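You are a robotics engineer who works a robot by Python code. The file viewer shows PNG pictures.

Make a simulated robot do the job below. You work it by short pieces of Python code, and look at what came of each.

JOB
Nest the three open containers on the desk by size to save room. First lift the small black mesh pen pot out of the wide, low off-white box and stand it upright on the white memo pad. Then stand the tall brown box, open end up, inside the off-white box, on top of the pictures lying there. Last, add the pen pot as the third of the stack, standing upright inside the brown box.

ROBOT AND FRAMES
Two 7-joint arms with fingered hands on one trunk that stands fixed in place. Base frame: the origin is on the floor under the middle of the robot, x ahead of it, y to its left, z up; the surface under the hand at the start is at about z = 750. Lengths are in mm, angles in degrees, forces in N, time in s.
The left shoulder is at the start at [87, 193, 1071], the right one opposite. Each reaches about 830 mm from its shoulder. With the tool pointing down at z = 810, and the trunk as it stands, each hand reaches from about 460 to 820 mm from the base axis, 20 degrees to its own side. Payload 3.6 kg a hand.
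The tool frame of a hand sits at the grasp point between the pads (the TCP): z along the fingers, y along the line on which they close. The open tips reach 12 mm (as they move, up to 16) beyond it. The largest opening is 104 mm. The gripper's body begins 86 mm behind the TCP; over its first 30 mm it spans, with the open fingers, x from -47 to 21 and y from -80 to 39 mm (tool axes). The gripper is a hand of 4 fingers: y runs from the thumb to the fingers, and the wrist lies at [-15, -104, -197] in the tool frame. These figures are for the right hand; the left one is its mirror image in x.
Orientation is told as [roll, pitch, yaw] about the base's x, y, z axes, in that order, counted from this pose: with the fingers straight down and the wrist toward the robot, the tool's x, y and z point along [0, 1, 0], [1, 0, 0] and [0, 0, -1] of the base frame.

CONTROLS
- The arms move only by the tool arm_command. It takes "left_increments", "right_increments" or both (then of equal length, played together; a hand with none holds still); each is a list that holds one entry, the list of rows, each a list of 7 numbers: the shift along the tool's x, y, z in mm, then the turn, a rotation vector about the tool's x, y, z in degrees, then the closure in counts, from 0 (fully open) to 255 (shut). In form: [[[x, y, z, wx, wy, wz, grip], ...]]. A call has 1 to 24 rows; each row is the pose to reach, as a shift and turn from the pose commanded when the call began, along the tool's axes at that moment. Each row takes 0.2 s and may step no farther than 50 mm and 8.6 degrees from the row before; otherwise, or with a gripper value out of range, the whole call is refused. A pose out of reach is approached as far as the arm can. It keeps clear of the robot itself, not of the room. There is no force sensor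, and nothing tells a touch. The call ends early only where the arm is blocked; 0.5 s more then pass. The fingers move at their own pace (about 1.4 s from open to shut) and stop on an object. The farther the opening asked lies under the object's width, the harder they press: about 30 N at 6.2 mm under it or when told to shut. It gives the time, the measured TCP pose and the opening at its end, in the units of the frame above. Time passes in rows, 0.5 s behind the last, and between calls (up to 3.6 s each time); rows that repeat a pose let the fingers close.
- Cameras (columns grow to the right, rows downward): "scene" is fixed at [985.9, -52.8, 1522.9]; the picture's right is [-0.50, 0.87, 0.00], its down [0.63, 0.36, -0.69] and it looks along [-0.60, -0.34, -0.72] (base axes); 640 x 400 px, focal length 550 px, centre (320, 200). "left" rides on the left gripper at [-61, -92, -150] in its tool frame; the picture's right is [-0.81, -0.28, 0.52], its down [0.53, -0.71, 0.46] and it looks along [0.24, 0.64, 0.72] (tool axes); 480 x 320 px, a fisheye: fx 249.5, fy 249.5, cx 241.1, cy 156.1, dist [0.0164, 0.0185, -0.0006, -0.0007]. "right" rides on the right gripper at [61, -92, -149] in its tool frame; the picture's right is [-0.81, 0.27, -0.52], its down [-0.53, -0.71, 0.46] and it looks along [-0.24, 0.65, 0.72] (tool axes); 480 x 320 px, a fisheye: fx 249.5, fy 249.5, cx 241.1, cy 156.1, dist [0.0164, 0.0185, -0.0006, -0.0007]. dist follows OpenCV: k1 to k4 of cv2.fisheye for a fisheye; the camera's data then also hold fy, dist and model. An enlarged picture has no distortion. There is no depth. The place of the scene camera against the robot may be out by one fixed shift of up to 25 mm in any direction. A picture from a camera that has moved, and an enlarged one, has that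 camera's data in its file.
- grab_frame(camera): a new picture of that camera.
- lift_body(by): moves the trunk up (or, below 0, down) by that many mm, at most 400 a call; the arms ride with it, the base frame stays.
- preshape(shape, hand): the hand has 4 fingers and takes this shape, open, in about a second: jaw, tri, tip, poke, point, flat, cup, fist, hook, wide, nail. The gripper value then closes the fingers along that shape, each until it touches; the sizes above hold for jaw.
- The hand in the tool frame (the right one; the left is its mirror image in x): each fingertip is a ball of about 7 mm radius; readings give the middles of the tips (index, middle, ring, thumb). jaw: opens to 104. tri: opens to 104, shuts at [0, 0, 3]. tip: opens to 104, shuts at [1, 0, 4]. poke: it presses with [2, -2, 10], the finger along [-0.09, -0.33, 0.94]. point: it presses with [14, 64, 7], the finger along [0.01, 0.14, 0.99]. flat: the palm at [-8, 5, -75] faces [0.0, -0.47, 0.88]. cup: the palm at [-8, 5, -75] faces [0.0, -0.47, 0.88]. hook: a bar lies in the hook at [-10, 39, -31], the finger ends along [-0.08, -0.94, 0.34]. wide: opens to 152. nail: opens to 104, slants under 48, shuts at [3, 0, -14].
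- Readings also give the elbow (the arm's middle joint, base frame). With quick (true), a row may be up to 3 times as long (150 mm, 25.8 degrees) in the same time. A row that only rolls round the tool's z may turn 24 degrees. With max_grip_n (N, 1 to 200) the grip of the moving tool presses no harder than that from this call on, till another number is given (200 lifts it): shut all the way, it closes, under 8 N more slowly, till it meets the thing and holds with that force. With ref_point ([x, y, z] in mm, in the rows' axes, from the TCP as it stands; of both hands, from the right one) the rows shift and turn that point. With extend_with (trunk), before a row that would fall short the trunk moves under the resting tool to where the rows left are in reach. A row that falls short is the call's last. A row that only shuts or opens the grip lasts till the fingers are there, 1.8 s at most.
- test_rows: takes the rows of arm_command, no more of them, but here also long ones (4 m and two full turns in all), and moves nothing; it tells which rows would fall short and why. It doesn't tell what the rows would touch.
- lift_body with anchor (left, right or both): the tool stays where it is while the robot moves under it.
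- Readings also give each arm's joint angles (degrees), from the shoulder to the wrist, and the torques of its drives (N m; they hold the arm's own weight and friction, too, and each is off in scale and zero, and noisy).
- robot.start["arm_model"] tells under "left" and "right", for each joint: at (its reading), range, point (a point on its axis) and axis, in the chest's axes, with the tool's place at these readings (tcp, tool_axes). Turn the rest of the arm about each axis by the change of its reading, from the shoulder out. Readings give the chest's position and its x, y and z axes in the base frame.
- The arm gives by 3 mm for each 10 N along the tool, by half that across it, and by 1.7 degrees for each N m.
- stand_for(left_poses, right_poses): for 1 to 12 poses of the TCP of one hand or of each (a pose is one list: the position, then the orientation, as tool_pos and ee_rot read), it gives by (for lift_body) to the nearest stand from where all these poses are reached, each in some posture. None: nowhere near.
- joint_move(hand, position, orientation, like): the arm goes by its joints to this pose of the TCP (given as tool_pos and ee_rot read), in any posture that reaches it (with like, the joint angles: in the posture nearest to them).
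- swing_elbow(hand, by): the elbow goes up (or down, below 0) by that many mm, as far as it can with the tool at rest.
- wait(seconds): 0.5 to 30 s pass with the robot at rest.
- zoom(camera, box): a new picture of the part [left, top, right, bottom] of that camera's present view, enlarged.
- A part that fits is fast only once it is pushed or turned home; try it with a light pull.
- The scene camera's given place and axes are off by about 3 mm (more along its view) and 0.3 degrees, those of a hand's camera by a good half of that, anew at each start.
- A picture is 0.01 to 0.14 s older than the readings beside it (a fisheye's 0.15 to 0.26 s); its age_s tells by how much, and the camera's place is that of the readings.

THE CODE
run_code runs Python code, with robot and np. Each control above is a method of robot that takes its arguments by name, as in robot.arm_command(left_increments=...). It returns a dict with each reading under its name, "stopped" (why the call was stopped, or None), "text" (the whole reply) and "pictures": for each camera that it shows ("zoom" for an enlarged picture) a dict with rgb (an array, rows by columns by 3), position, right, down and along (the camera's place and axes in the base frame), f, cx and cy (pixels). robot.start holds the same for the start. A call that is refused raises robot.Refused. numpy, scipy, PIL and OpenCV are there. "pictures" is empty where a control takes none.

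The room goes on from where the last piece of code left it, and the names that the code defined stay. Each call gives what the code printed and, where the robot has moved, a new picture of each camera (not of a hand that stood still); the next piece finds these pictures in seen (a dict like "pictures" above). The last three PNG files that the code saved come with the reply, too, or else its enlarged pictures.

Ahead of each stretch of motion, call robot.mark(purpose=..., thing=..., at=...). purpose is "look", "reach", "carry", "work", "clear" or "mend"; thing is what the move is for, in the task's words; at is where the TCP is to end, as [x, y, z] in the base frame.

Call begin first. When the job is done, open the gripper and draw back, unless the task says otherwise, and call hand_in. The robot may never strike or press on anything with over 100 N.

Request:
begin()

```text
The code runs in /workdir/runs/start0.
time: 0.0
left_tool_pos: [522.8, -43.4, 1053.0]
left_ee_rot: [0.0, 0.0, 0.1]
left_finger_gap: 103.5
left_shape: jaw
left_fingertips: [[-5.5, 58.5, 3.0], [10.6, 58.3, 3.8], [27.7, 59.6, 0.5], [-0.4, -60.0, 2.7]]
left_joint angles: [127.1, 9.3, -59.1, 98.5, 56.7, -115.2, 72.2]
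left_joint torques: [13.38, 0.41, 6.43, -0.39, -0.65, 0.22, 0.07]
left_elbow: [398.7, 220.3, 1099.2]
right_tool_pos: [396.0, -425.9, 1064.2]
right_ee_rot: [0.0, 0.0, -0.1]
right_finger_gap: 103.4
right_shape: jaw
right_fingertips: [[5.7, 58.1, 3.2], [-10.7, 58.4, 4.3], [-28.3, 58.6, 0.2], [0.4, -58.7, 2.4]]
right_joint angles: [71.6, 124.7, -23.0, 114.4, 117.1, -58.5, 9.3]
right_joint torques: [2.71, 9.41, 5.35, -4.38, -0.07, 0.75, 0.07]
right_elbow: [5.8, -455.7, 1218.2]
trunk travel left (down, up): [-300.0, 236.0]
chest position: [69.9, -0.5, 1082.2]
chest axes: [[0.8266, 0.0, -0.5628], [0.0, 1.0, 0.0], [0.5628, 0.0, 0.8266]]
at 0 s; pictures: scene, right, left
```

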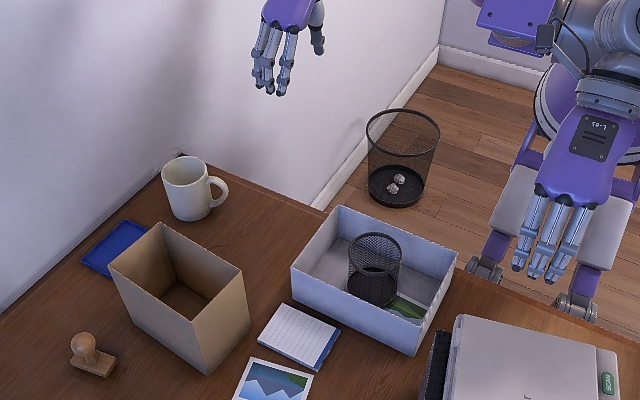

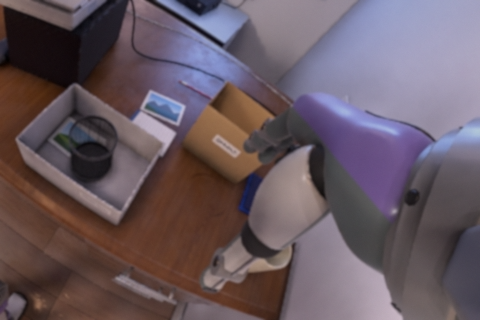

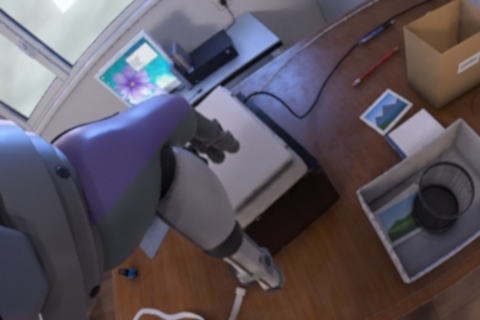

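```python
import numpy as np, cv2
from PIL import Image
S=robot.start
print(S.keys())
for k,p in S['pictures'].items():
    print(k,{a:b for a,b in p.items() if a!='rgb'})
print(S['arm_model'])
z1=robot.zoom(camera='scene',box=[270,180,480,380])
z2=robot.zoom(camera='scene',box=[80,200,290,400])
z3=robot.zoom(camera='scene',box=[220,280,380,400])
for z in (z1,z2,z3):
    p=z['pictures']['zoom']; print(p['rgb'].shape,{a:b for a,b in p.items() if a!='rgb'})
```

```text
dict_keys(['stopped', 'text', 'time', 'left_tool_pos', 'left_ee_rot', 'left_finger_gap', 'left_shape', 'left_fingertips', 'left_joint angles', 'left_joint torques', 'left_elbow', 'right_tool_pos', 'right_ee_rot', 'right_finger_gap', 'right_shape', 'right_fingertips', 'right_joint angles', 'right_joint torques', 'right_elbow', 'trunk travel left (down, up)', 'chest position', 'chest axes', 'pictures', 'arm_model'])
scene {'position': array([ 985.9,  -52.8, 1522.9]), 'right': array([-0.4992,  0.8665,  0.    ]), 'down': array([ 0.6271,  0.3612, -0.6902]), 'along': array([-0.598 , -0.3445, -0.7237]), 'f': 549.5, 'cx': 320.0, 'cy': 200.0, 'age_s': 0.031}
right {'position': array([ 305.3, -364.1, 1214.8]), 'right': array([ 0.273 , -0.8106,  0.518 ]), 'down': array([-0.7141, -0.5317, -0.4555]), 'along': array([ 0.6446, -0.2455, -0.724 ]), 'f': 249.5, 'cx': 241.1, 'cy': 156.1, 'fy': 249.5, 'dist': array([ 0.0164,  0.0185, -0.0006, -0.0007]), 'model': 'fisheye', 'age_s': 0.194}
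left {'position': array([ 428.8, -106.1, 1202. ]), 'right': array([-0.2727, -0.8119, -0.5162]), 'down': array([-0.7149,  0.53  , -0.456 ]), 'along': array([ 0.6438,  0.2448, -0.725 ]), 'f': 249.5, 'cx': 241.1, 'cy': 156.1, 'fy': 249.5, 'dist': array([ 0.0164,  0.0185, -0.0006, -0.0007]), 'model': 'fisheye', 'age_s': 0.22}
{'left': {'at': [127.11, 9.3, -59.13, 98.46, 56.74, -115.17, 72.16], 'range': [[-66.0, 170.0], [-23.0, 147.0], [-147.0, 147.0], [2.0, 144.0], [-164.0, 164.0], [-115.0, 115.0], [-172.0, 172.0]], 'point': [[20.0, 124.6, 0.0], [20.0, 192.6, 0.0], [93.7, 207.7, 55.7], [259.7, 218.3, 200.1], [252.8, 140.0, 256.3], [191.6, -28.8, 334.6], [243.7, -28.7, 316.9]], 'axis': [[0.0, -1.0, 0.0], [-0.6034, 0.0, 0.7975], [-0.787, -0.1617, -0.5954], [0.584, -0.5063, -0.6345], [0.3125, 0.8616, -0.3999], [-0.3062, -0.3071, -0.9011], [-0.9468, -0.0007, 0.322]], 'slides': [False, False, False, False, False, False, False], 'tcp': [388.9, -43.6, 230.2], 'tool_axes': [[-0.001, 1.0, -0.0006], [0.8269, 0.0011, 0.5624], [0.5624, 0.0, -0.8269]]}, 'right': {'at': [71.64, 124.74, -23.01, 114.36, 117.08, -58.51, 9.3], 'range': [[-66.0, 170.0], [-23.0, 147.0], [-147.0, 147.0], [2.0, 144.0], [-164.0, 164.0], [-115.0, 115.0], [-172.0, 172.0]], 'point': [[20.0, -124.6, 0.0], [20.0, -192.6, 0.0], [-30.6, -269.5, 16.8], [-131.4, -455.5, 78.5], [-68.1, -467.5, 150.6], [81.7, -440.8, 273.9], [133.8, -440.9, 256.3]], 'axis': [[0.0, -1.0, 0.0], [-0.315, 0.0, -0.9491], [-0.5408, -0.8218, 0.1795], [-0.5948, 0.5245, 0.6092], [0.7649, 0.1361, 0.6296], [0.0506, -0.9871, 0.1519], [0.9472, -0.0008, -0.3208]], 'slides': [False, False, False, False, False, False, False], 'tcp': [279.1, -425.9, 169.8], 'tool_axes': [[0.0013, 1.0, 0.0013], [0.8262, -0.0018, 0.5634], [0.5634, 0.0004, -0.8262]]}}
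(400, 640, 3) {'position': array([ 985.9,  -52.8, 1522.9]), 'right': array([-0.4992,  0.8665,  0.    ]), 'down': array([ 0.6271,  0.3612, -0.6902]), 'along': array([-0.598 , -0.3445, -0.7237]), 'f': 1099.0, 'cx': 210.0, 'cy': 40.0, 'age_s': 0.031}
(400, 640, 3) {'position': array([ 985.9,  -52.8, 1522.9]), 'right': array([-0.4992,  0.8665,  0.    ]), 'down': array([ 0.6271,  0.3612, -0.6902]), 'along': array([-0.598 , -0.3445, -0.7237]), 'f': 1099.0, 'cx': 590.0, 'cy': 0.0, 'age_s': 0.031}
(400, 640, 3) {'position': array([ 985.9,  -52.8, 1522.9]), 'right': array([-0.4992,  0.8665,  0.    ]), 'down': array([ 0.6271,  0.3612, -0.6902]), 'along': array([-0.598 , -0.3445, -0.7237]), 'f': 1831.7, 'cx': 386.7, 'cy': -266.7, 'age_s': 0.031}
at 0 s; pictures: 002_zoom.png, 003_zoom.png, 004_zoom.png
```

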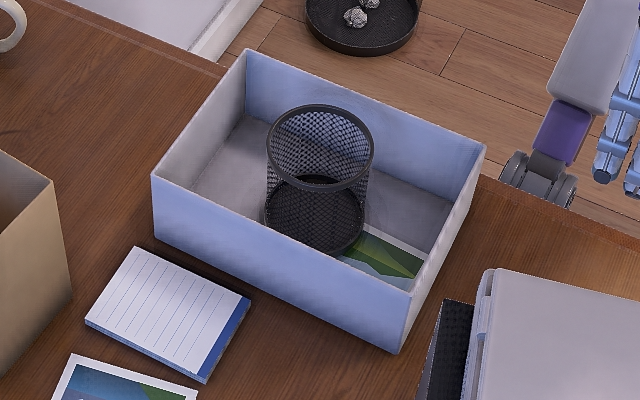

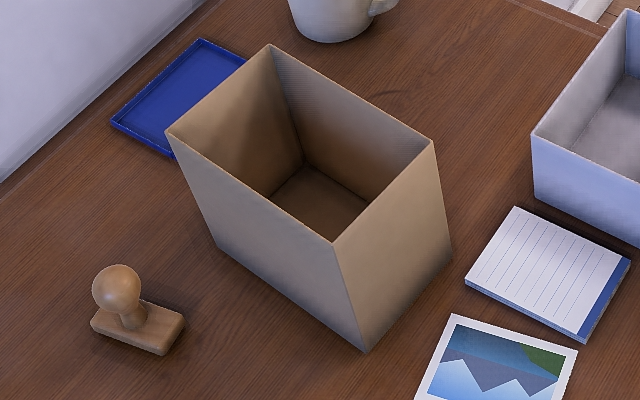

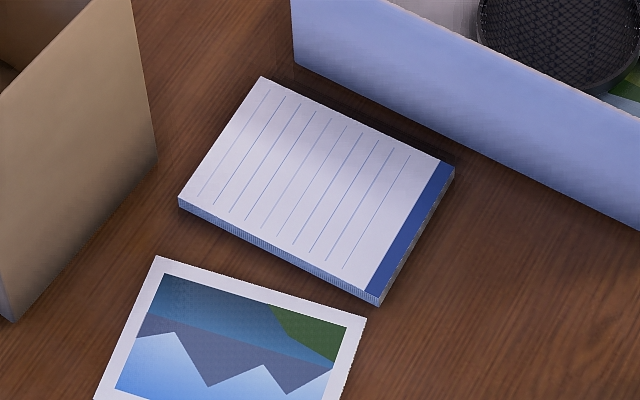

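```python
zr1=robot.zoom(camera='right',box=[0,70,190,230])
zr2=robot.zoom(camera='right',box=[130,60,310,200])
zl1=robot.zoom(camera='left',box=[330,100,480,300])
for z in (zr1,zr2,zl1):
    p=z['pictures']['zoom']; print(p['rgb'].shape,{a:b for a,b in p.items() if a!='rgb'})
```

```text
(480, 480, 3) {'position': array([ 305.3, -364.1, 1214.8]), 'right': array([ 0.273 , -0.8106,  0.518 ]), 'down': array([-0.7141, -0.5317, -0.4555]), 'along': array([ 0.6446, -0.2455, -0.724 ]), 'f': 387.7, 'cx': 560.2, 'cy': 255.3, 'age_s': 0.194}
(480, 480, 3) {'position': array([ 305.3, -364.1, 1214.8]), 'right': array([ 0.273 , -0.8106,  0.518 ]), 'down': array([-0.7141, -0.5317, -0.4555]), 'along': array([ 0.6446, -0.2455, -0.724 ]), 'f': 601.8, 'cx': 300.8, 'cy': 312.9, 'age_s': 0.194}
(480, 480, 3) {'position': array([ 428.8, -106.1, 1202. ]), 'right': array([-0.2727, -0.8119, -0.5162]), 'down': array([-0.7149,  0.53  , -0.456 ]), 'along': array([ 0.6438,  0.2448, -0.725 ]), 'f': 376.9, 'cx': -128.3, 'cy': 121.6, 'age_s': 0.22}
at 0 s; pictures: 005_zoom.png, 006_zoom.png, 007_zoom.png
```

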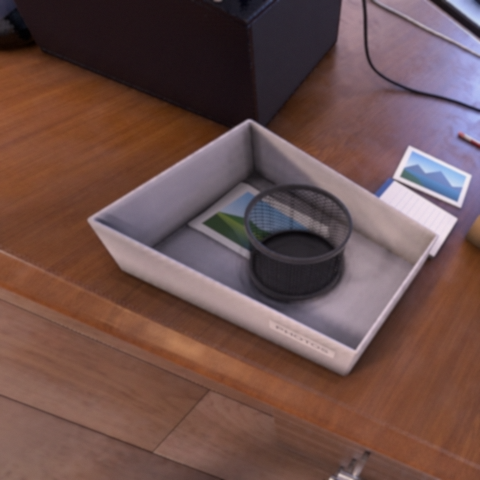

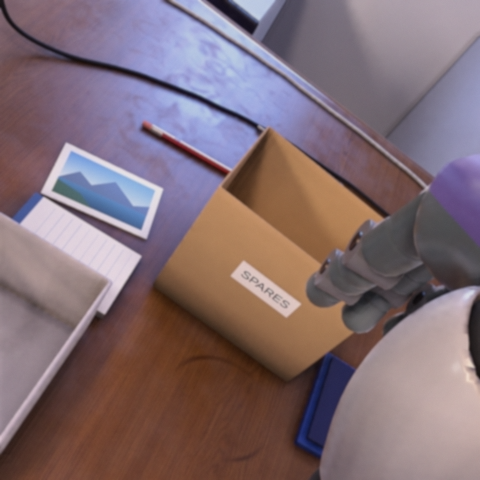

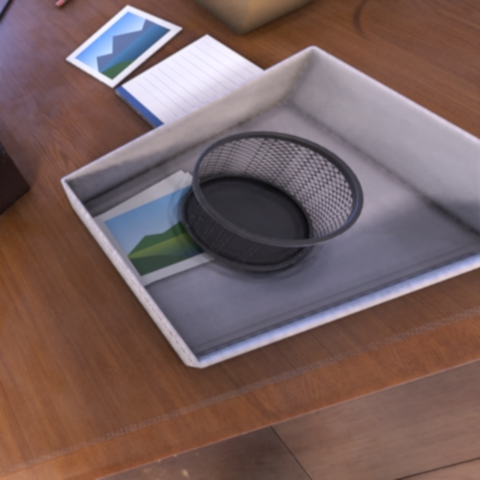

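```python
def P(z): return z['pictures']['zoom']
def ray(p,u,v):
    x=(u-p['cx'])/p['f']; y=(v-p['cy'])/p.get('fy',p['f'])
    if p.get('model')=='fisheye':
        K=np.array([[p['f'],0,p['cx']],[0,p['fy'],p['cy']],[0,0,1.]])
        x,y=cv2.fisheye.undistortPoints(np.array([[[u,v]]],float),K,np.array(p['dist'],float))[0,0]
    d=x*np.array(p['right'])+y*np.array(p['down'])+np.array(p['along'])
    return np.array(p['position'],float),d/np.linalg.norm(d)
def proj(p,X):
    X=np.atleast_2d(X)-np.array(p['position'])
    c=np.stack([X@p['right'],X@p['down'],X@p['along']],1)
    if p.get('model')=='fisheye':
        K=np.array([[p['f'],0,p['cx']],[0,p['fy'],p['cy']],[0,0,1.]])
        return cv2.fisheye.projectPoints(c[None].astype(float),np.zeros(3),np.zeros(3),K,np.array(p['dist'],float))[0][0]
    return np.stack([p['cx']+p['f']*c[:,0]/c[:,2],p['cy']+p['f']*c[:,1]/c[:,2]],1)
def tri(*obs):
    A=np.zeros((3,3));b=np.zeros(3);rs=[]
    for p,u,v in obs:
        o,d=ray(p,u,v);M=np.eye(3)-np.outer(d,d);A+=M;b+=M@o;rs.append((o,M))
    X=np.linalg.solve(A,b)
    return X.round(1),[round(float(np.linalg.norm(M@(X-o))),1) for o,M in rs]
def onz(p,u,v,z):
    o,d=ray(p,u,v);return (o+d*(z-o[2])/d[2]).round(1)
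s1,s2,s3,r1,r2,l1=map(P,(z1,z2,z3,zr1,zr2,zl1))
print('white A',tri((s1,247,48),(r1,347,374)))
print('white B',tri((s1,486,145),(r1,88,220),(l1,195,366)),tri((r1,88,220),(l1,195,366)))
print('white C',tri((s1,411,294),(r1,250,120),(l1,62,180)),tri((r1,250,120),(l1,62,180)))
print('white D',tri((s1,151,174),(r1,437,236),(l1,313,47)),tri((r1,437,236),(l1,313,47)))
print('photo',tri((s3,158,256),(r2,146,238),(l1,182,28)),tri((r2,146,238),(l1,182,28)))
print('photo',tri((s3,366,318),(r2,42,192),(l1,113,86)),tri((r2,42,192),(l1,113,86)))
print('pad',tri((s3,179,197),(r2,141,256),(l1,208,35)),tri((r2,141,256),(l1,208,35)))
print('pad',tri((s3,378,297),(r2,35,194),(l1,116,89)))
print('brown top near +y',tri((s2,432,141),(r2,222,187)))
print('brown top far +y',tri((s2,333,243),(r2,269,128)))
print('brown bot near +y',tri((s2,452,259),(r2,155,285)))
```

```text
white A (array([ 399.7, -352.2,  823.3]), [0.9, 0.9])
white B (array([ 413.7, -134.1,  837.9]), [2.9, 2.8, 2.1]) (array([ 415.3, -133.5,  831.5]), [0.1, 0.1])
white C (array([ 565. , -134.7,  837.3]), [2.7, 2.5, 0.3]) (array([ 567.1, -135.3,  834.2]), [0.6, 0.6])
white D (array([ 565.8, -347. ,  835.6]), [1.1, 0.6, 1.4]) (array([ 567.2, -347.2,  833.1]), [0.3, 0.3])
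photo (array([ 687.6, -346.5,  752.7]), [1.1, 0.9, 0.3]) (array([ 688. , -347.1,  752.4]), [0.3, 0.3])
photo (array([ 666.6, -249.6,  753.3]), [1.9, 1.4, 0.6]) (array([ 667.4, -250.6,  752.5]), [0.3, 0.3])
pad (array([ 660.6, -352.4,  759.2]), [0.9, 0.9, 0.4]) (array([ 660.7, -352.8,  759.3]), [0.5, 0.5])
pad (array([ 657.6, -248. ,  758.5]), [1.4, 1.1, 1.0])
brown top near +y (array([ 645.3, -376.3,  902.2]), [0.4, 0.4])
brown top far +y (array([ 742.5, -384.5,  900.3]), [0.2, 0.2])
brown bot near +y (array([ 648. , -376.1,  749.3]), [1.9, 1.9])
at 0 s; pictures: none, as the robot has not moved
```

```python
print('white top',[onz(s1,*q,835) for q in [(247,48),(486,145),(411,294),(151,174)]])
print('white A',tri((s1,247,48),(r1,357,350)))
print('white bot',[onz(s1,*q,750) for q in [(397,354),(155,238)]], onz(r1,347,374,750),onz(r1,125,272,750))
print('white in-bot',[onz(s1,*q,753) for q in [(246,114)]], onz(r1,254,173,753),onz(l1,287,101,753))
print('brown top',[onz(s2,*q,901) for q in [(269,44),(432,141),(333,243),(165,131)]])
print('brown bot',[onz(s2,*q,750) for q in [(452,259),(366,353),(217,247)]],onz(r2,287,380,750),onz(r2,155,285,750), onz(s2,305,163,752))
print('pad',[onz(s3,*q,759) for q in [(262,76),(455,166),(378,297),(179,197)]])
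zp=robot.zoom(camera='scene',box=[330,222,426,318]); sp=P(zp)
zp2=robot.zoom(camera='right',box=[60,105,130,190]); rp=P(zp2)
zp3=robot.zoom(camera='left',box=[400,150,480,240]); lp=P(zp3)
```

```text
white top [array([ 409.8, -348. ,  835. ]), array([ 407.9, -133.3,  835. ]), array([ 561.9, -132.7,  835. ]), array([ 564.6, -348.3,  835. ])]
white A (array([ 415.3, -346.4,  841.1]), [1.1, 1.1])
white bot [array([ 563.1, -131.6,  750. ]), array([ 566.6, -347. ,  750. ])] [ 417.  -348.9  750. ] [ 413.1 -139.1  750. ]
white in-bot [array([ 414. , -344.5,  753. ])] [ 564.  -137.9  753. ] [ 564.1 -346.3  753. ]
brown top [array([ 632.4, -535.5,  901. ]), array([ 644.6, -376.5,  901. ]), array([ 742.8, -384.4,  901. ]), array([ 731.1, -544. ,  901. ])]
brown bot [array([ 648. , -373.9,  750. ]), array([ 744.9, -384. ,  750. ]), array([ 732.9, -543. ,  750. ])] [ 635.4 -533.2  750. ] [ 648.4 -377.8  750. ] [ 635.4 -534.   752. ]
pad [array([ 585.8, -353.7,  759. ]), array([ 582.3, -248.2,  759. ]), array([ 657.3, -246.6,  759. ]), array([ 660.6, -351.5,  759. ])]
at 0 s; pictures: 008_zoom.png, 009_zoom.png, 010_zoom.png
```

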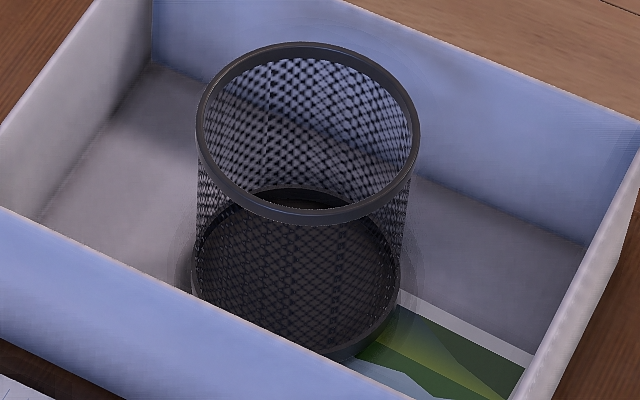

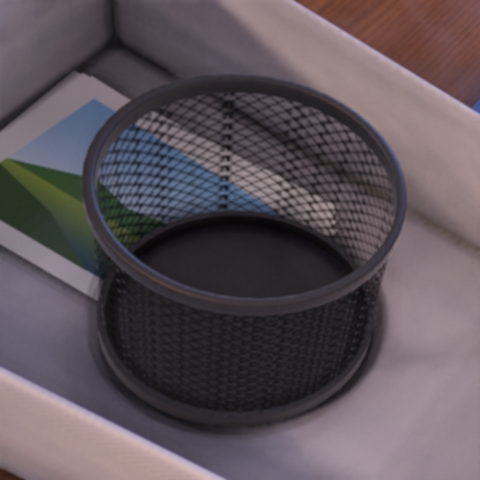

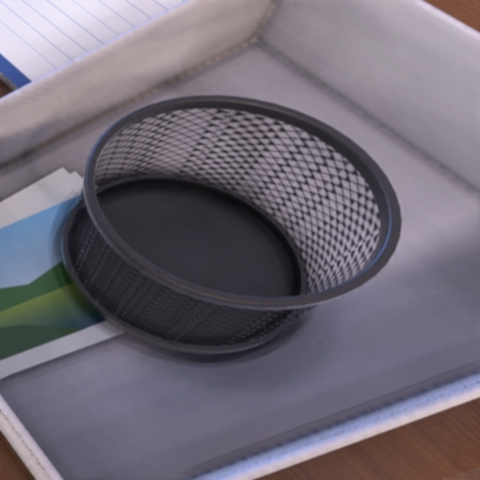

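```python
from scipy.optimize import least_squares
def fitcirc(obs,x0):
    def res(x):
        r=[]
        for p,pts in obs:
            for u,v in pts:
                o,d=ray(p,u,v);X=o+d*(x[2]-o[2])/d[2]
                r.append(np.hypot(X[0]-x[0],X[1]-x[1])-x[3])
        return r
    s=least_squares(res,x0);return s.x.round(1),np.round(s.fun,1)
print(fitcirc([(sp,[(196,128),(302,42),(421,135),(310,219),(230,66),(385,70)]),(rp,[(83,180),(230,74),(406,205),(250,306),(120,110),(350,115)]),(lp,[(83,185),(210,95),(400,225),(265,306),(330,125)])],[490,-240,850,40]))
print(fitcirc([(sp,[(191,272),(400,285)]),(rp,[(97,315),(238,424),(375,330),(140,395)]),(lp,[(61,245),(215,355),(110,318),(290,328)])],[490,-240,755,40]))
def circ(c,r,z,n=72):
    t=np.linspace(0,2*np.pi,n);return np.stack([c[0]+r*np.cos(t),c[1]+r*np.sin(t),np.full(n,z)],1)
def draw(p,curves,name,scale=1,pts=()):
    im=np.ascontiguousarray(p['rgb']).copy()
    if scale!=1: im=cv2.resize(im,None,fx=scale,fy=scale,interpolation=cv2.INTER_CUBIC)
    for c in curves:
        c=np.array(c,float)
        cc=np.concatenate([np.linspace(c[i],c[i+1],8) for i in range(len(c)-1)])
        q=(proj(p,cc)+0.5)*scale-0.5
        cv2.polylines(im,[np.round(q*16).astype(np.int32)],False,(255,255,0),1,cv2.LINE_AA,4)
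    for X in pts:
        q=(proj(p,np.array(X,float))[0]+0.5)*scale-0.5
        cv2.circle(im,tuple(int(round(a)) for a in q),3,(255,0,0),1)
    if name: Image.fromarray(im).save(name)
    return im
```

```text
(array([ 489. , -242.4,  854.2,   40.7]), array([-0.4,  1.3,  2.1,  0.3, -0.8,  2. , -2. , -0.4,  1.7,  0.3, -1.7,
       -1.1,  1.3,  0.5, -1.7, -1. , -0.4]))
(array([ 490.1, -241.3,  763.2,   41.4]), array([-2.1,  2.3, -1.5,  1.3,  1.6, -0.2,  0.5,  0.1, -1.3, -0.7]))
at 0 s; pictures: none, as the robot has not moved
```

```python
from scipy.spatial.transform import Rotation as Rot
from scipy.interpolate import CubicSpline, PchipInterpolator
R0=np.array([[0,1,0],[1,0,0],[0,0,-1.]]).T
def Rof(rpy): return Rot.from_euler('xyz',rpy,degrees=True).as_matrix()@R0
cmd={'p':np.array(S['right_tool_pos'],float),'R':Rof(S['right_ee_rot']),'g':0}
def rows_of(poses,base=None):
    b=base or cmd;rows=[]
    for p,rpy,g in poses:
        d=b['R'].T@(np.array(p,float)-b['p'])
        w=Rot.from_matrix(b['R'].T@Rof(rpy)).as_rotvec(degrees=True)
        rows.append([*map(float,d.round(2)),*map(float,w.round(3)),int(round(g))])
    return rows
def show(r,h='right'):
    print('t',r['time'],'stopped',r['stopped'])
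    for k in ('tool_pos','ee_rot','finger_gap','shape','fingertips','joint angles','joint torques','elbow'): print(' ',k,r.get(h+'_'+k))
    print('  chest',r.get('chest position'))
print('pictures',[onz(l1,*q,754) for q in [(180,171),(143,283),(213,260),(96,218)]],[onz(r1,*q,754) for q in [(243,182),(189,224),(248,257)]],onz(rp,333,205,754),onz(rp,78,72,754))
test=[((489,-242,900),(0,0,60),0),((489,-242,838),(0,0,60),0),((489,-242,950),(0,0,60),0),((621,-300,950),(0,0,60),0),((621,-300,843),(0,0,60),0),((621,-300,950),(0,0,60),0),((688,-460,950),(0,0,-4),0),((688,-460,875),(0,0,-4),0),((688,-460,985),(0,0,-4),0),((497,-230,985),(0,0,0),0),((497,-230,880),(0,0,0),0),((497,-230,950),(0,0,0),0),((621,-300,950),(0,0,70),0),((621,-300,843),(0,0,70),0),((621,-300,1010),(0,0,80),0),((497,-230,1010),(0,0,90),0),((497,-230,840),(0,0,90),0)]
t=robot.test_rows(right_increments=[rows_of(test)])
print(t['text'])
zh=robot.zoom(camera='scene',box=[220,0,380,100])
zh2=robot.zoom(camera='scene',box=[460,90,640,300])
```

```text
pictures [array([ 550.2, -236. ,  754. ]), array([ 477.8, -145.2,  754. ]), array([ 473.1, -203.5,  754. ]), array([ 545.3, -146.2,  754. ])] [array([ 546.7, -139.2,  754. ]), array([ 477. , -140.7,  754. ]), array([ 475.3, -200.9,  754. ])] [ 550.5 -235.6  754. ] [ 545.7 -139.3  754. ]
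every row is in reach
right fingertips at the last pose, as now bent (base frame): [[492.0, -172.0, 838.0], [509.0, -171.0, 837.0], [526.0, -171.0, 841.0], [498.0, -289.0, 839.0]]
at 0 s; pictures: scene, 012_zoom.png, 013_zoom.png
```

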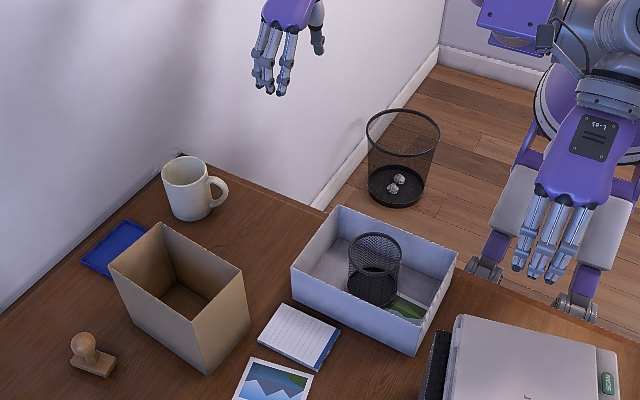

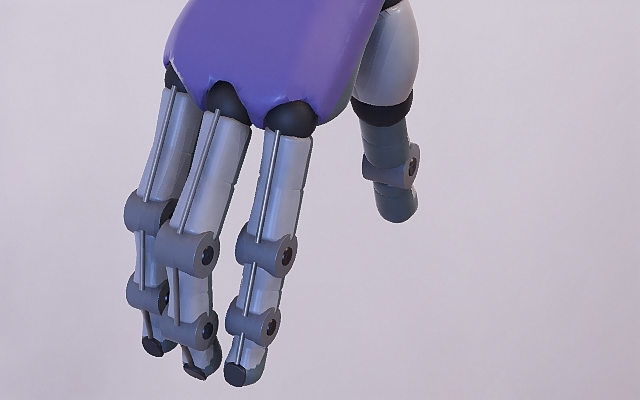

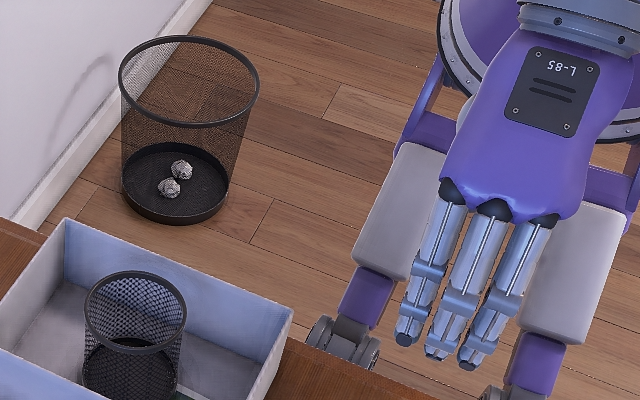

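```python
def path(way,n,ease=True):
    """way: list of (pos,rpy,grip) after the current commanded pose; smooth (pchip) curve, n rows."""
    W=np.array([[*cmd['p'],*cmd['rpy'],cmd['g']]]+[[*p,*r,g] for p,r,g in way],float)
    d=np.maximum(np.linalg.norm(np.diff(W[:,:3],axis=0),axis=1),4*np.linalg.norm(np.diff(W[:,3:6],axis=0),axis=1))+1e-3
    s=np.r_[0,np.cumsum(d)];s/=s[-1]
    f=PchipInterpolator(s,W)
    u=np.arange(1,n+1)/n
    if ease: u=0.35*u+0.65*(3*u**2-2*u**3)
    return [(q[:3],q[3:6],q[6]) for q in f(u)]
def steps(poses):
    pp=[(cmd['p'],cmd['rpy'],cmd['g'])]+list(poses)
    return [(round(float(np.linalg.norm(np.array(b[0])-a[0])),1),round(float(np.degrees(Rot.from_matrix(Rof(a[1]).T@Rof(b[1])).magnitude())),1)) for a,b in zip(pp,pp[1:])]
def go(poses,**kw):
    r=robot.arm_command(right_increments=[rows_of(poses)],**kw)
    p,rpy,g=poses[-1]
    if r['stopped'] is None:
        cmd.update(p=np.array(p,float),rpy=np.array(rpy,float),R=Rof(rpy),g=g)
    else:
        print('STOPPED',r['text'])
        cmd.update(p=np.array(r['right_tool_pos'],float),rpy=np.array(r['right_ee_rot'],float),R=Rof(r['right_ee_rot']),g=g)
    show(r);return r
cmd['rpy']=np.array(S['right_ee_rot'],float)
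def tips(r,h='right'):
    return np.array(r[h+'_tool_pos'])+np.array(r[h+'_fingertips'])@Rof(r[h+'_ee_rot']).T
print(proj(P(zh),tips(S)),proj(P(zh2),tips(S,'left')))
robot.mark(purpose='reach',thing='black mesh pen pot',at=[489,-242,838])
r=robot.preshape(shape='tri',hand='right');show(r)
ps=path([((475,-270,945),(0,0,52),0),((488,-242,890),(0,0,60),0)],12)
print(steps(ps))
r=go(ps)
```

```text
[[250.51992784 383.97640822]
 [211.5549884  373.3244825 ]
 [169.50525077 349.62153493]
 [402.39203612 223.11935682]] [[399.4634562  342.62185367]
 [428.0174436  355.00665878]
 [460.43040777 365.95837455]
 [462.23798805 211.69367708]]
t 0.9 stopped None
  tool_pos [396.0, -425.9, 1064.2]
  ee_rot [0.0, 0.0, -0.1]
  finger_gap 101.8
  shape tri
  fingertips [[7.5, 58.4, 3.2], [-9.3, 59.1, 3.7], [-25.2, -6.7, -50.7], [0.4, -58.7, 2.4]]
  joint angles [71.6, 124.7, -23.0, 114.4, 117.1, -58.5, 9.3]
  joint torques [2.47, 9.62, 5.46, -4.15, -0.08, 0.71, 0.06]
  elbow [5.8, -455.7, 1218.2]
  chest [69.9, -0.5, 1082.2]
[(13.0, 3.8), (19.5, 5.7), (24.4, 6.8), (27.6, 7.4), (29.4, 7.4), (30.0, 7.0), (29.2, 6.2), (27.4, 5.3), (24.7, 4.2), (22.6, 3.1), (18.3, 2.1), (11.9, 1.2)]
t 3.7 stopped None
  tool_pos [487.9, -241.4, 892.6]
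  ee_rot [0.0, -0.1, 60.0]
  finger_gap 101.8
  shape tri
  fingertips [[8.5, 57.8, 2.6], [-9.3, 59.1, 3.7], [-24.7, -7.2, -54.8], [0.4, -60.0, 2.1]]
  joint angles [-4.1, 116.9, 28.3, 110.5, 131.2, -39.9, -42.2]
  joint torques [11.1, 7.01, 5.75, -2.34, 0.2, 0.56, 0.1]
  elbow [203.9, -462.4, 1172.6]
  chest [70.0, -0.5, 1081.7]
at 4 s; pictures: scene, right
```

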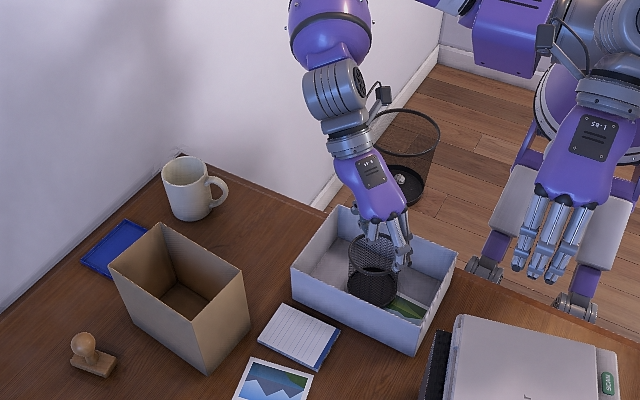

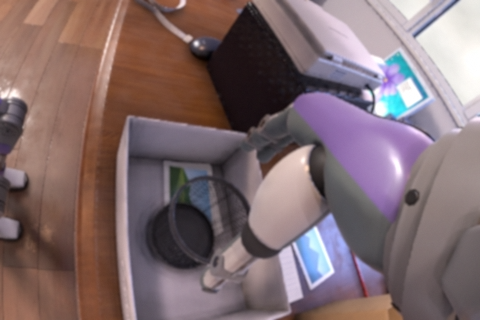

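```python
za=P(robot.zoom(camera='right',box=[130,150,290,310]))
zb=P(robot.zoom(camera='scene',box=[320,190,440,310]))
zl=P(robot.zoom(camera='left',box=[370,120,480,260]))
T=tips(r);print(T)
draw(za,[circ((489,-242),40.7,854),circ((489,-242),40.7,755)],'a.png',2,T)
draw(zb,[circ((489,-242),40.7,854),circ((489,-242),40.7,755)],'b.png',2,T)
draw(zl,[circ((489,-242),40.7,854),circ((489,-242),40.7,755)],'c.png',2,T)
```

```text
[[ 509.44100898 -187.089878    890.10088394]
 [ 525.50722011 -194.86238405  889.00315454]
 [ 505.64301096 -260.06820354  947.38735017]
 [ 457.55546813 -293.15827094  890.3952835 ]]
at 4 s; pictures: a.png, b.png, c.png
```

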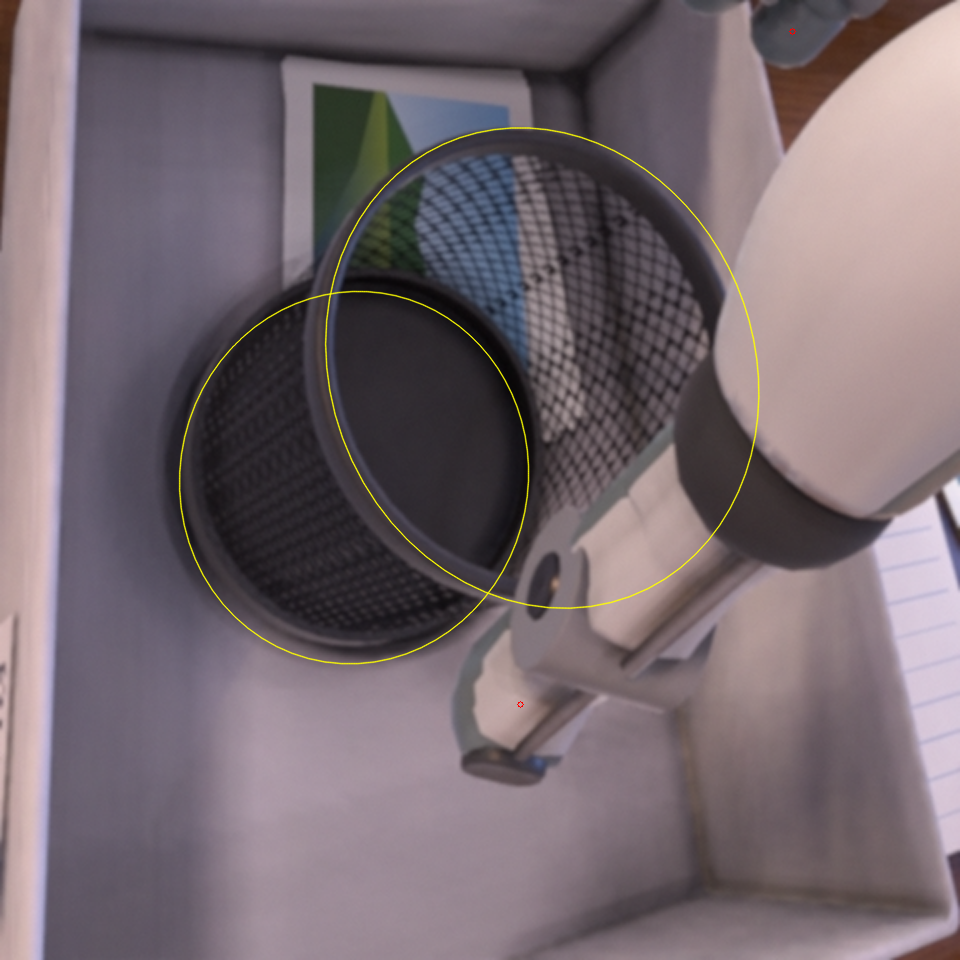

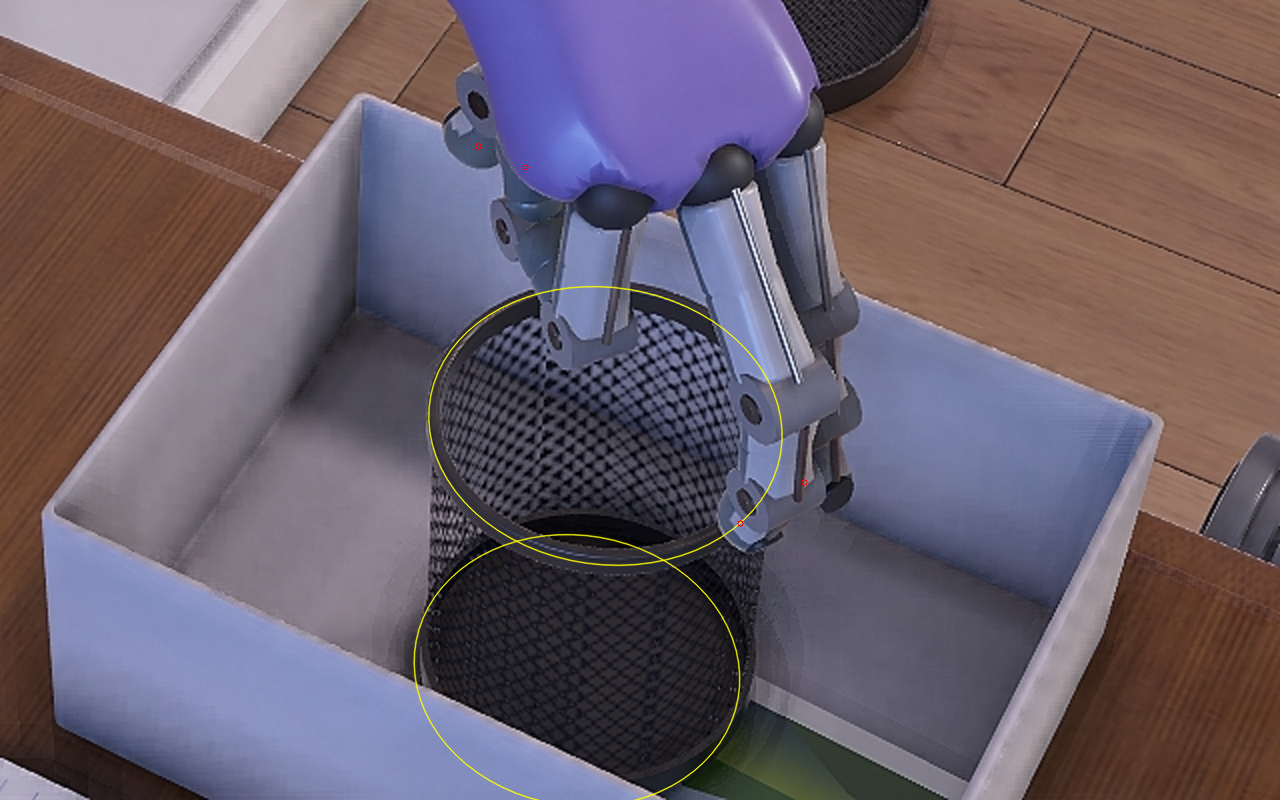

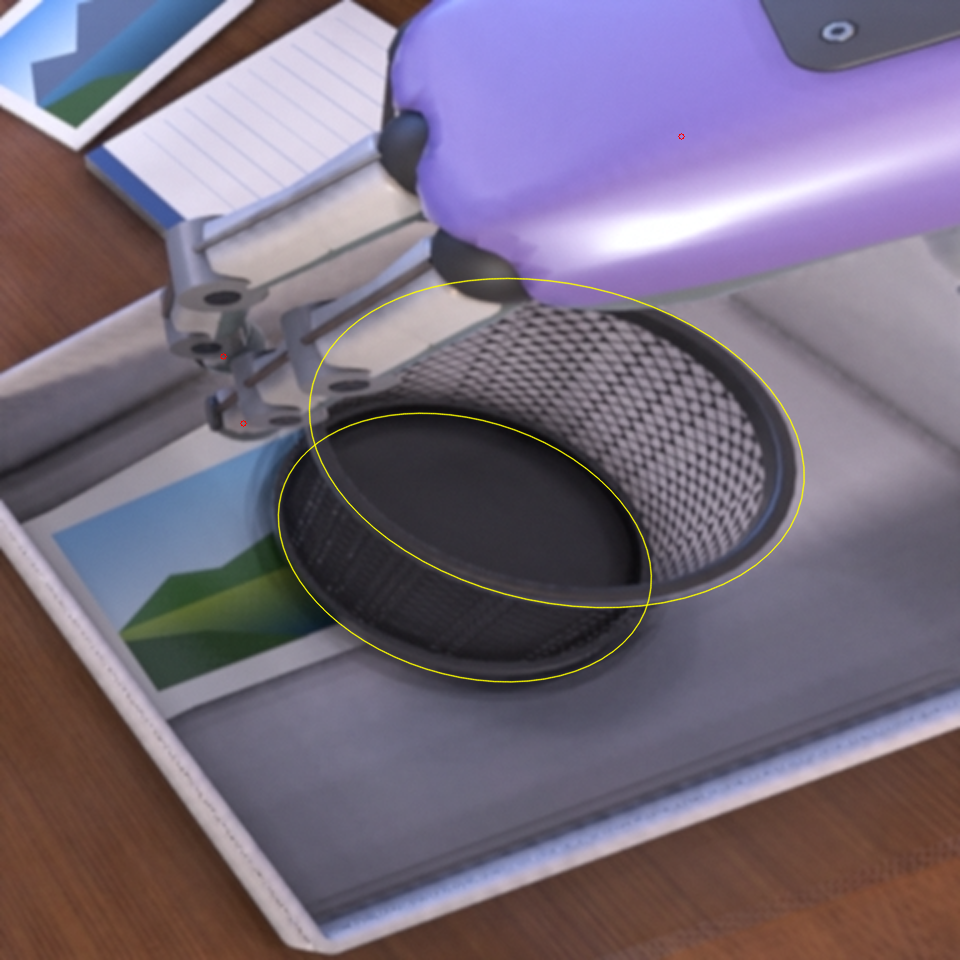

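```python
h=lambda L:[(u/2,v/2) for u,v in L]
def fitcirc2(obs,x0):
    def res(x):
        r=[];n=np.array([x[4],x[5],1.]);n/=np.linalg.norm(n)
        for p,pts in obs:
            for u,v in pts:
                o,d=ray(p,u,v);X=o+d*((x[:3]-o)@n)/(d@n)
                r.append(np.linalg.norm(X-x[:3])-x[3])
        return r
    s=least_squares(res,x0);return s.x.round(3),np.round(s.fun,1)
top=[(za,h([(305,350),(330,232),(400,163),(520,131),(640,172),(727,290),(350,498),(440,578),(505,600)])),(sp,[(196,128),(302,42),(421,135),(310,219),(230,66),(385,70)]),(rp,[(83,180),(230,74),(406,205),(250,306),(120,110),(350,115)]),(lp,[(83,185),(210,95),(400,225),(265,306),(330,125)])]
print(fitcirc2(top,[489,-242,854,40,0,0]))
print(fitcirc(top[:1]+top[2:],[489,-242,854,40]))
bot=[(za,h([(184,470),(215,345),(350,270),(540,430),(370,648),(240,606)])),(sp,[(191,272),(400,285),(300,188)]),(rp,[(97,315),(238,424),(375,330),(140,395),(235,211)]),(lp,[(61,245),(215,355),(110,318),(290,328),(160,178)])]
print(fitcirc2(bot,[489,-242,760,40,0,0]))
print([onz(za,u/2,v/2,755) for u,v in [(281,57),(527,70),(283,290),(580,420),(547,445)]])
print([onz(za,u/2,v/2,752) for u,v in [(80,35),(585,72),(705,888)]])
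```

```text
(array([ 4.88286e+02, -2.42334e+02,  8.53136e+02,  4.10630e+01,
        8.00000e-03,  8.00000e-03]), array([ 1.8,  2. ,  0.5, -0.4,  0. , -1.1,  1.5,  0.1, -0.8, -0.5,  0.7,
        1.4, -0.6, -1. ,  1.5, -2.8,  0.8,  1.8, -1. , -1.6, -0. ,  1.2,
        1.2, -2.4, -2.2, -0.2]))
(array([ 489.6, -242.3,  850.8,   41.4]), array([ 2. ,  2.6,  1.2,  0.3,  0.3, -1.2,  1.3, -0.3, -1.3, -2.2,  0.8,
        1. , -1.6, -1. , -0.5, -0.1,  0.9, -1.1, -1.9,  0.6]))
(array([ 4.89497e+02, -2.40786e+02,  7.63664e+02,  4.14590e+01,
        2.60000e-02, -6.80000e-02]), array([ 0.8,  2.3, -0.1, -0.9, -1.7,  0.2, -1.4,  1.4,  0.5, -2.4,  0.9,
        2.5, -0.4,  0.2,  0.5, -0.3, -1.1, -1.3,  0.3]))
[array([ 472.8, -139.3,  755. ]), array([ 543.6, -136.1,  755. ]), array([ 471.4, -201. ,  755. ]), array([ 545.7, -235.8,  755. ]), array([ 535.5, -241.3,  755. ])]
[array([ 425.8, -136.7,  752. ]), array([ 564.9, -133.3,  752. ]), array([ 563.4, -340.8,  752. ])]
at 4 s; pictures: none, as the robot has not moved
```

```python
def onplane(p,u,v,r,axis,val):
    R=Rof(r['right_ee_rot']);t=np.array(r['right_tool_pos'])
    o,d=ray(p,u,v);o=R.T@(o-t);d=R.T@d
    return (o+d*(val-o[axis])/d[axis]).round(1)
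print('ring PIP',onplane(zb,556/2,337/2,r,0,-40),onplane(zb,565/2,368/2,r,0,-40),'DIP',onplane(zb,503/2,228/2,r,0,-36))
print('mid PIP',onplane(zb,752/2,408/2,r,0,-20),'DIP',onplane(zb,744/2,498/2,r,0,-18))
ps=path([((488.5,-242.5,833.5),(0,0,60),0)],5)
ps+= [(ps[-1][0],ps[-1][1],255)]
r=go(ps,max_grip_n=12)
```

```text
ring PIP [-40.   29.1 -45.7] [-40.   33.1 -39.8] DIP [-36.    2.4 -51. ]
mid PIP [-20.   69.  -53.1] DIP [-18.   68.7 -21.8]
t 6.5 stopped None
  tool_pos [489.1, -242.4, 834.5]
  ee_rot [-0.1, -0.3, 59.8]
  finger_gap 73.7
  shape tri
  fingertips [[8.8, 43.7, 4.4], [-9.4, 44.3, 4.3], [-24.7, -7.5, -56.4], [-0.2, -44.2, 2.9]]
  joint angles [-13.4, 116.9, 28.6, 109.9, 129.3, -32.6, -45.7]
  joint torques [11.58, 6.55, 5.04, -2.17, 0.24, 0.47, 0.11]
  elbow [217.5, -463.0, 1155.7]
  chest [70.0, -0.5, 1081.7]
at 7 s; pictures: scene, right
```

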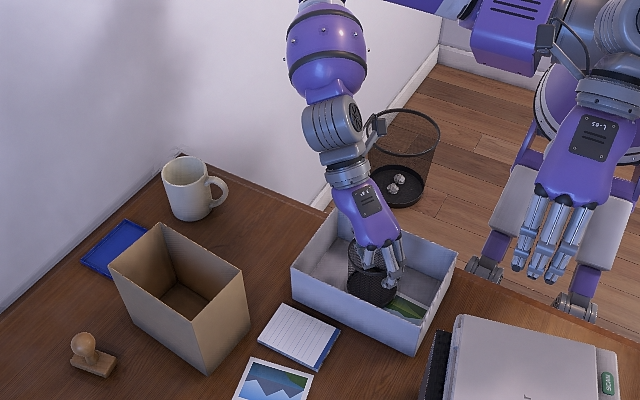

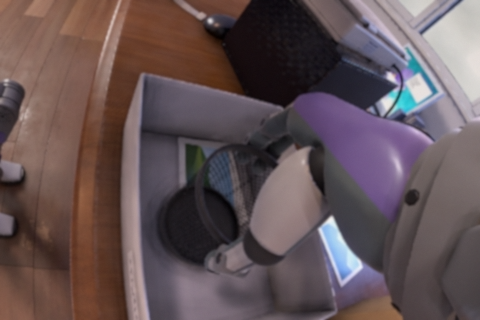

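```python
za=P(robot.zoom(camera='right',box=[140,120,310,290]))
zb=P(robot.zoom(camera='scene',box=[320,200,440,320]))
zl=P(robot.zoom(camera='left',box=[370,120,480,260]))
T=tips(r);print(T)
C=[circ((488.5,-242),41,852),circ((488.5,-242),41,755)]
draw(za,C,'a.png',2,T);draw(zb,C,'b.png',2,T);draw(zl,C,'c.png',2,T);
```

```text
[[ 503.49432995 -200.18902216  830.31351996]
 [ 519.52541733 -208.82592196  830.44842455]
 [ 506.44122169 -261.51245266  890.90298027]
 [ 467.05168939 -280.69045064  831.36896363]]
at 7 s; pictures: a.png, b.png, c.png
```

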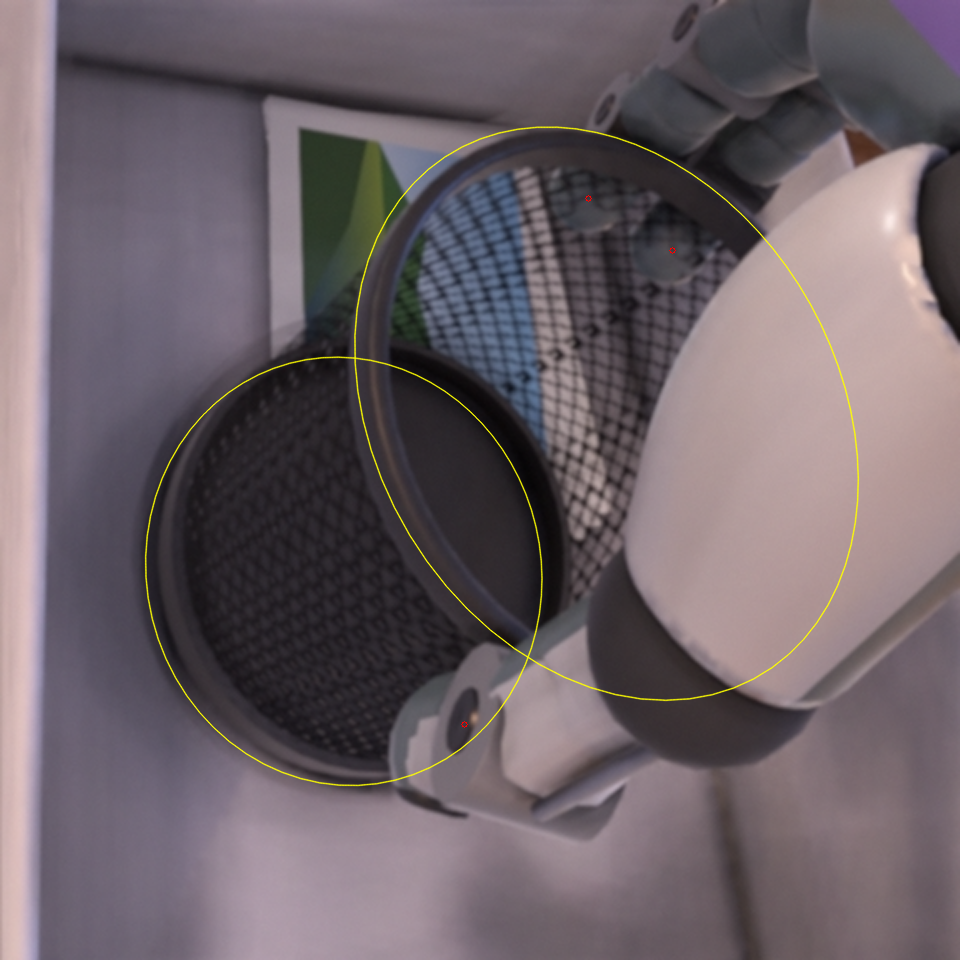

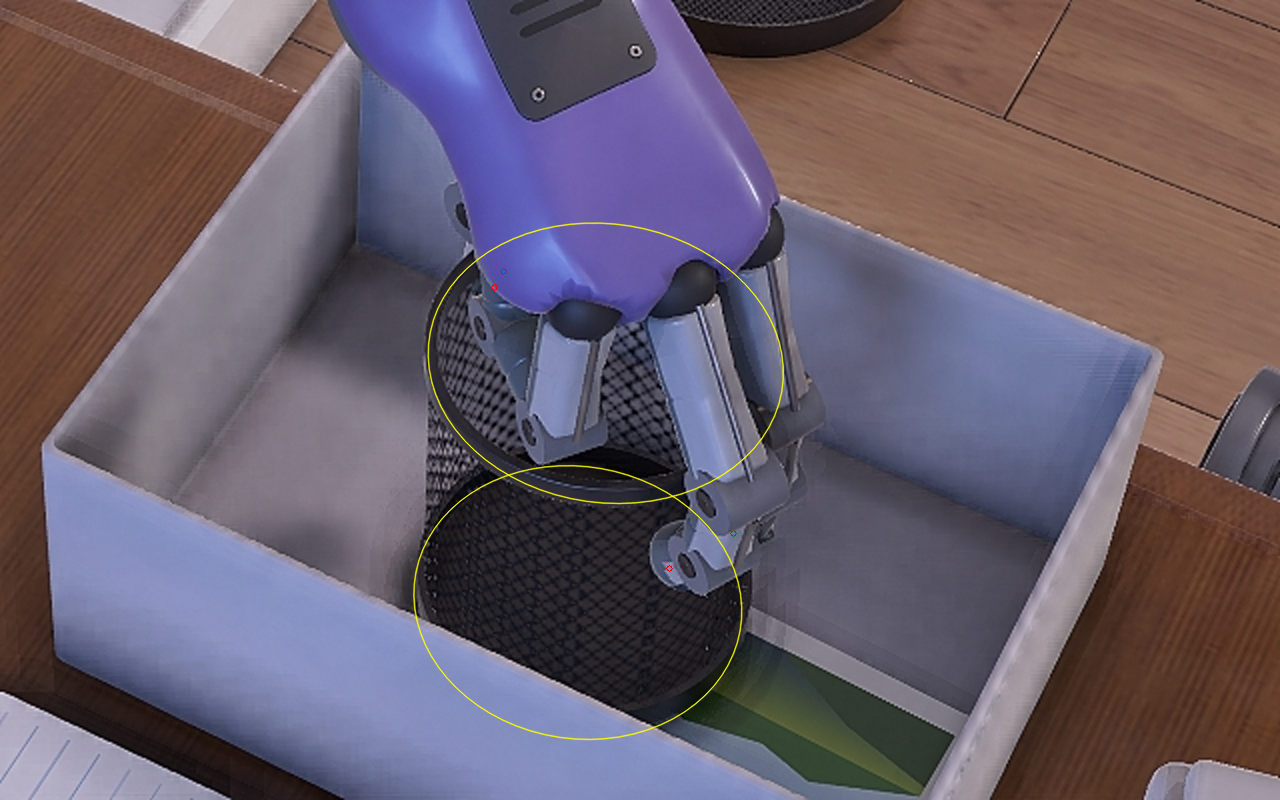

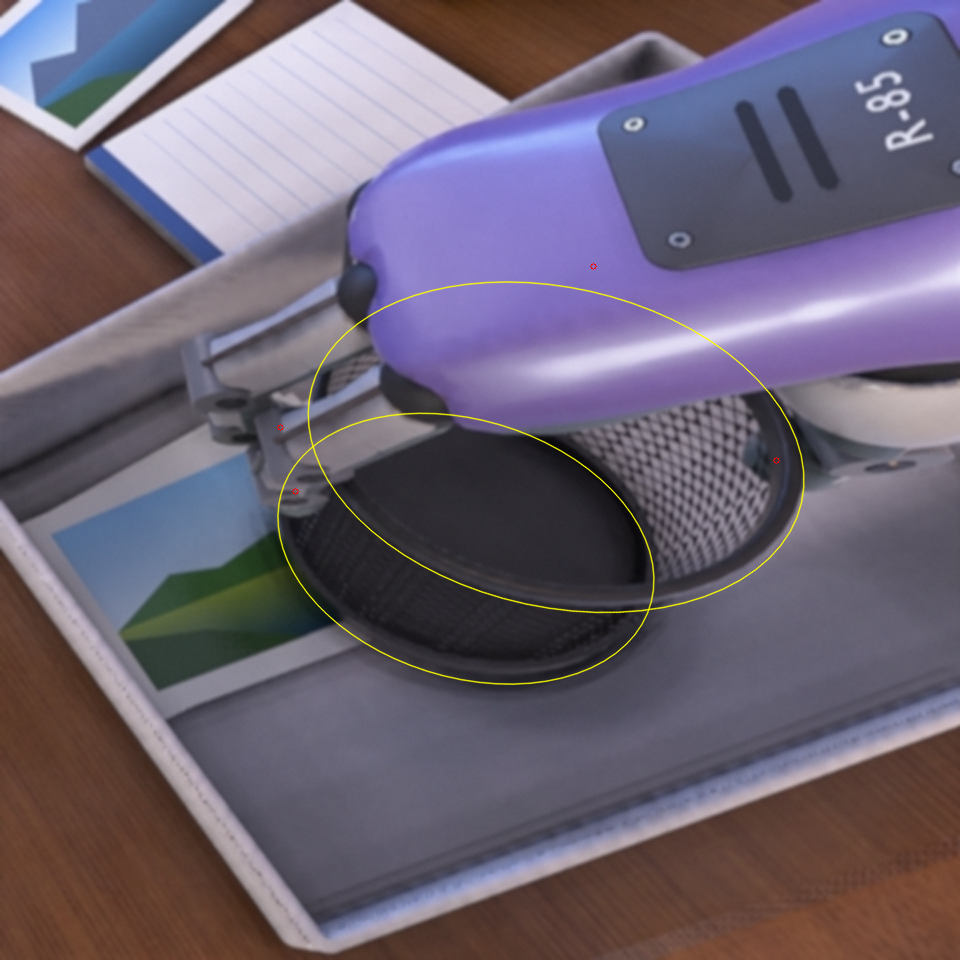

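```python
robot.mark(purpose='carry',thing='black mesh pen pot',at=[621.5,-299.5,838])
ps=path([((488.5,-242.5,895),(0,0,60),255),((512,-252,936),(0,0,60),255),((600,-290,936),(0,0,60),255),((621.5,-299.5,910),(0,0,60),255),((621.5,-299.5,856),(0,0,60),255)],17)
print([tuple(p[0].round()) for p in ps]);print(steps(ps))
r=go(ps)
za=P(robot.zoom(camera='right',box=[140,120,310,290]))
zb=P(robot.zoom(camera='scene',box=[240,250,370,380]))
zl=P(robot.zoom(camera='left',box=[350,70,480,200]))
T=tips(r);t=np.array(r['right_tool_pos'])
C=[circ(t,41,t[2]+18),circ(t,41,t[2]-79)]
draw(za,C,'a.png',2,T);draw(zb,C,'b.png',2,T);draw(zl,C,'c.png',2,T);
```

```text
[(np.float64(488.0), np.float64(-242.0), np.float64(842.0)), (np.float64(488.0), np.float64(-242.0), np.float64(854.0)), (np.float64(488.0), np.float64(-242.0), np.float64(869.0)), (np.float64(488.0), np.float64(-242.0), np.float64(885.0)), (np.float64(490.0), np.float64(-243.0), np.float64(904.0)), (np.float64(500.0), np.float64(-247.0), np.float64(926.0)), (np.float64(514.0), np.float64(-253.0), np.float64(936.0)), (np.float64(533.0), np.float64(-261.0), np.float64(936.0)), (np.float64(556.0), np.float64(-271.0), np.float64(936.0)), (np.float64(579.0), np.float64(-281.0), np.float64(936.0)), (np.float64(598.0), np.float64(-289.0), np.float64(936.0)), (np.float64(615.0), np.float64(-297.0), np.float64(926.0)), (np.float64(622.0), np.float64(-300.0), np.float64(908.0)), (np.float64(622.0), np.float64(-300.0), np.float64(892.0)), (np.float64(622.0), np.float64(-300.0), np.float64(877.0)), (np.float64(622.0), np.float64(-300.0), np.float64(865.0)), (np.float64(622.0), np.float64(-300.0), np.float64(856.0))]
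[(8.6, 0.0), (12.0, 0.0), (14.7, 0.0), (16.5, 0.0), (18.7, 0.0), (25.0, 0.0), (18.2, 0.0), (20.3, 0.0), (25.2, 0.0), (25.4, 0.0), (21.0, 0.0), (20.6, 0.0), (19.5, 0.0), (15.6, 0.0), (14.5, 0.0), (12.4, 0.0), (9.0, 0.0)]
t 10.3 stopped None
  tool_pos [622.4, -299.7, 858.1]
  ee_rot [-0.1, -0.3, 59.8]
  finger_gap 72.4
  shape tri
  fingertips [[9.3, 43.5, 4.8], [-8.9, 43.2, 4.1], [-25.0, -4.7, -65.7], [-0.2, -44.2, 2.9]]
  joint angles [-38.0, 130.1, 54.0, 65.6, 144.9, -54.8, -65.8]
  joint torques [17.16, 2.43, 5.91, -3.39, 0.58, 0.4, 0.03]
  elbow [299.4, -417.1, 1120.3]
  chest [70.0, -0.5, 1080.3]
at 10 s; pictures: scene, right, a.png, b.png, c.png
```

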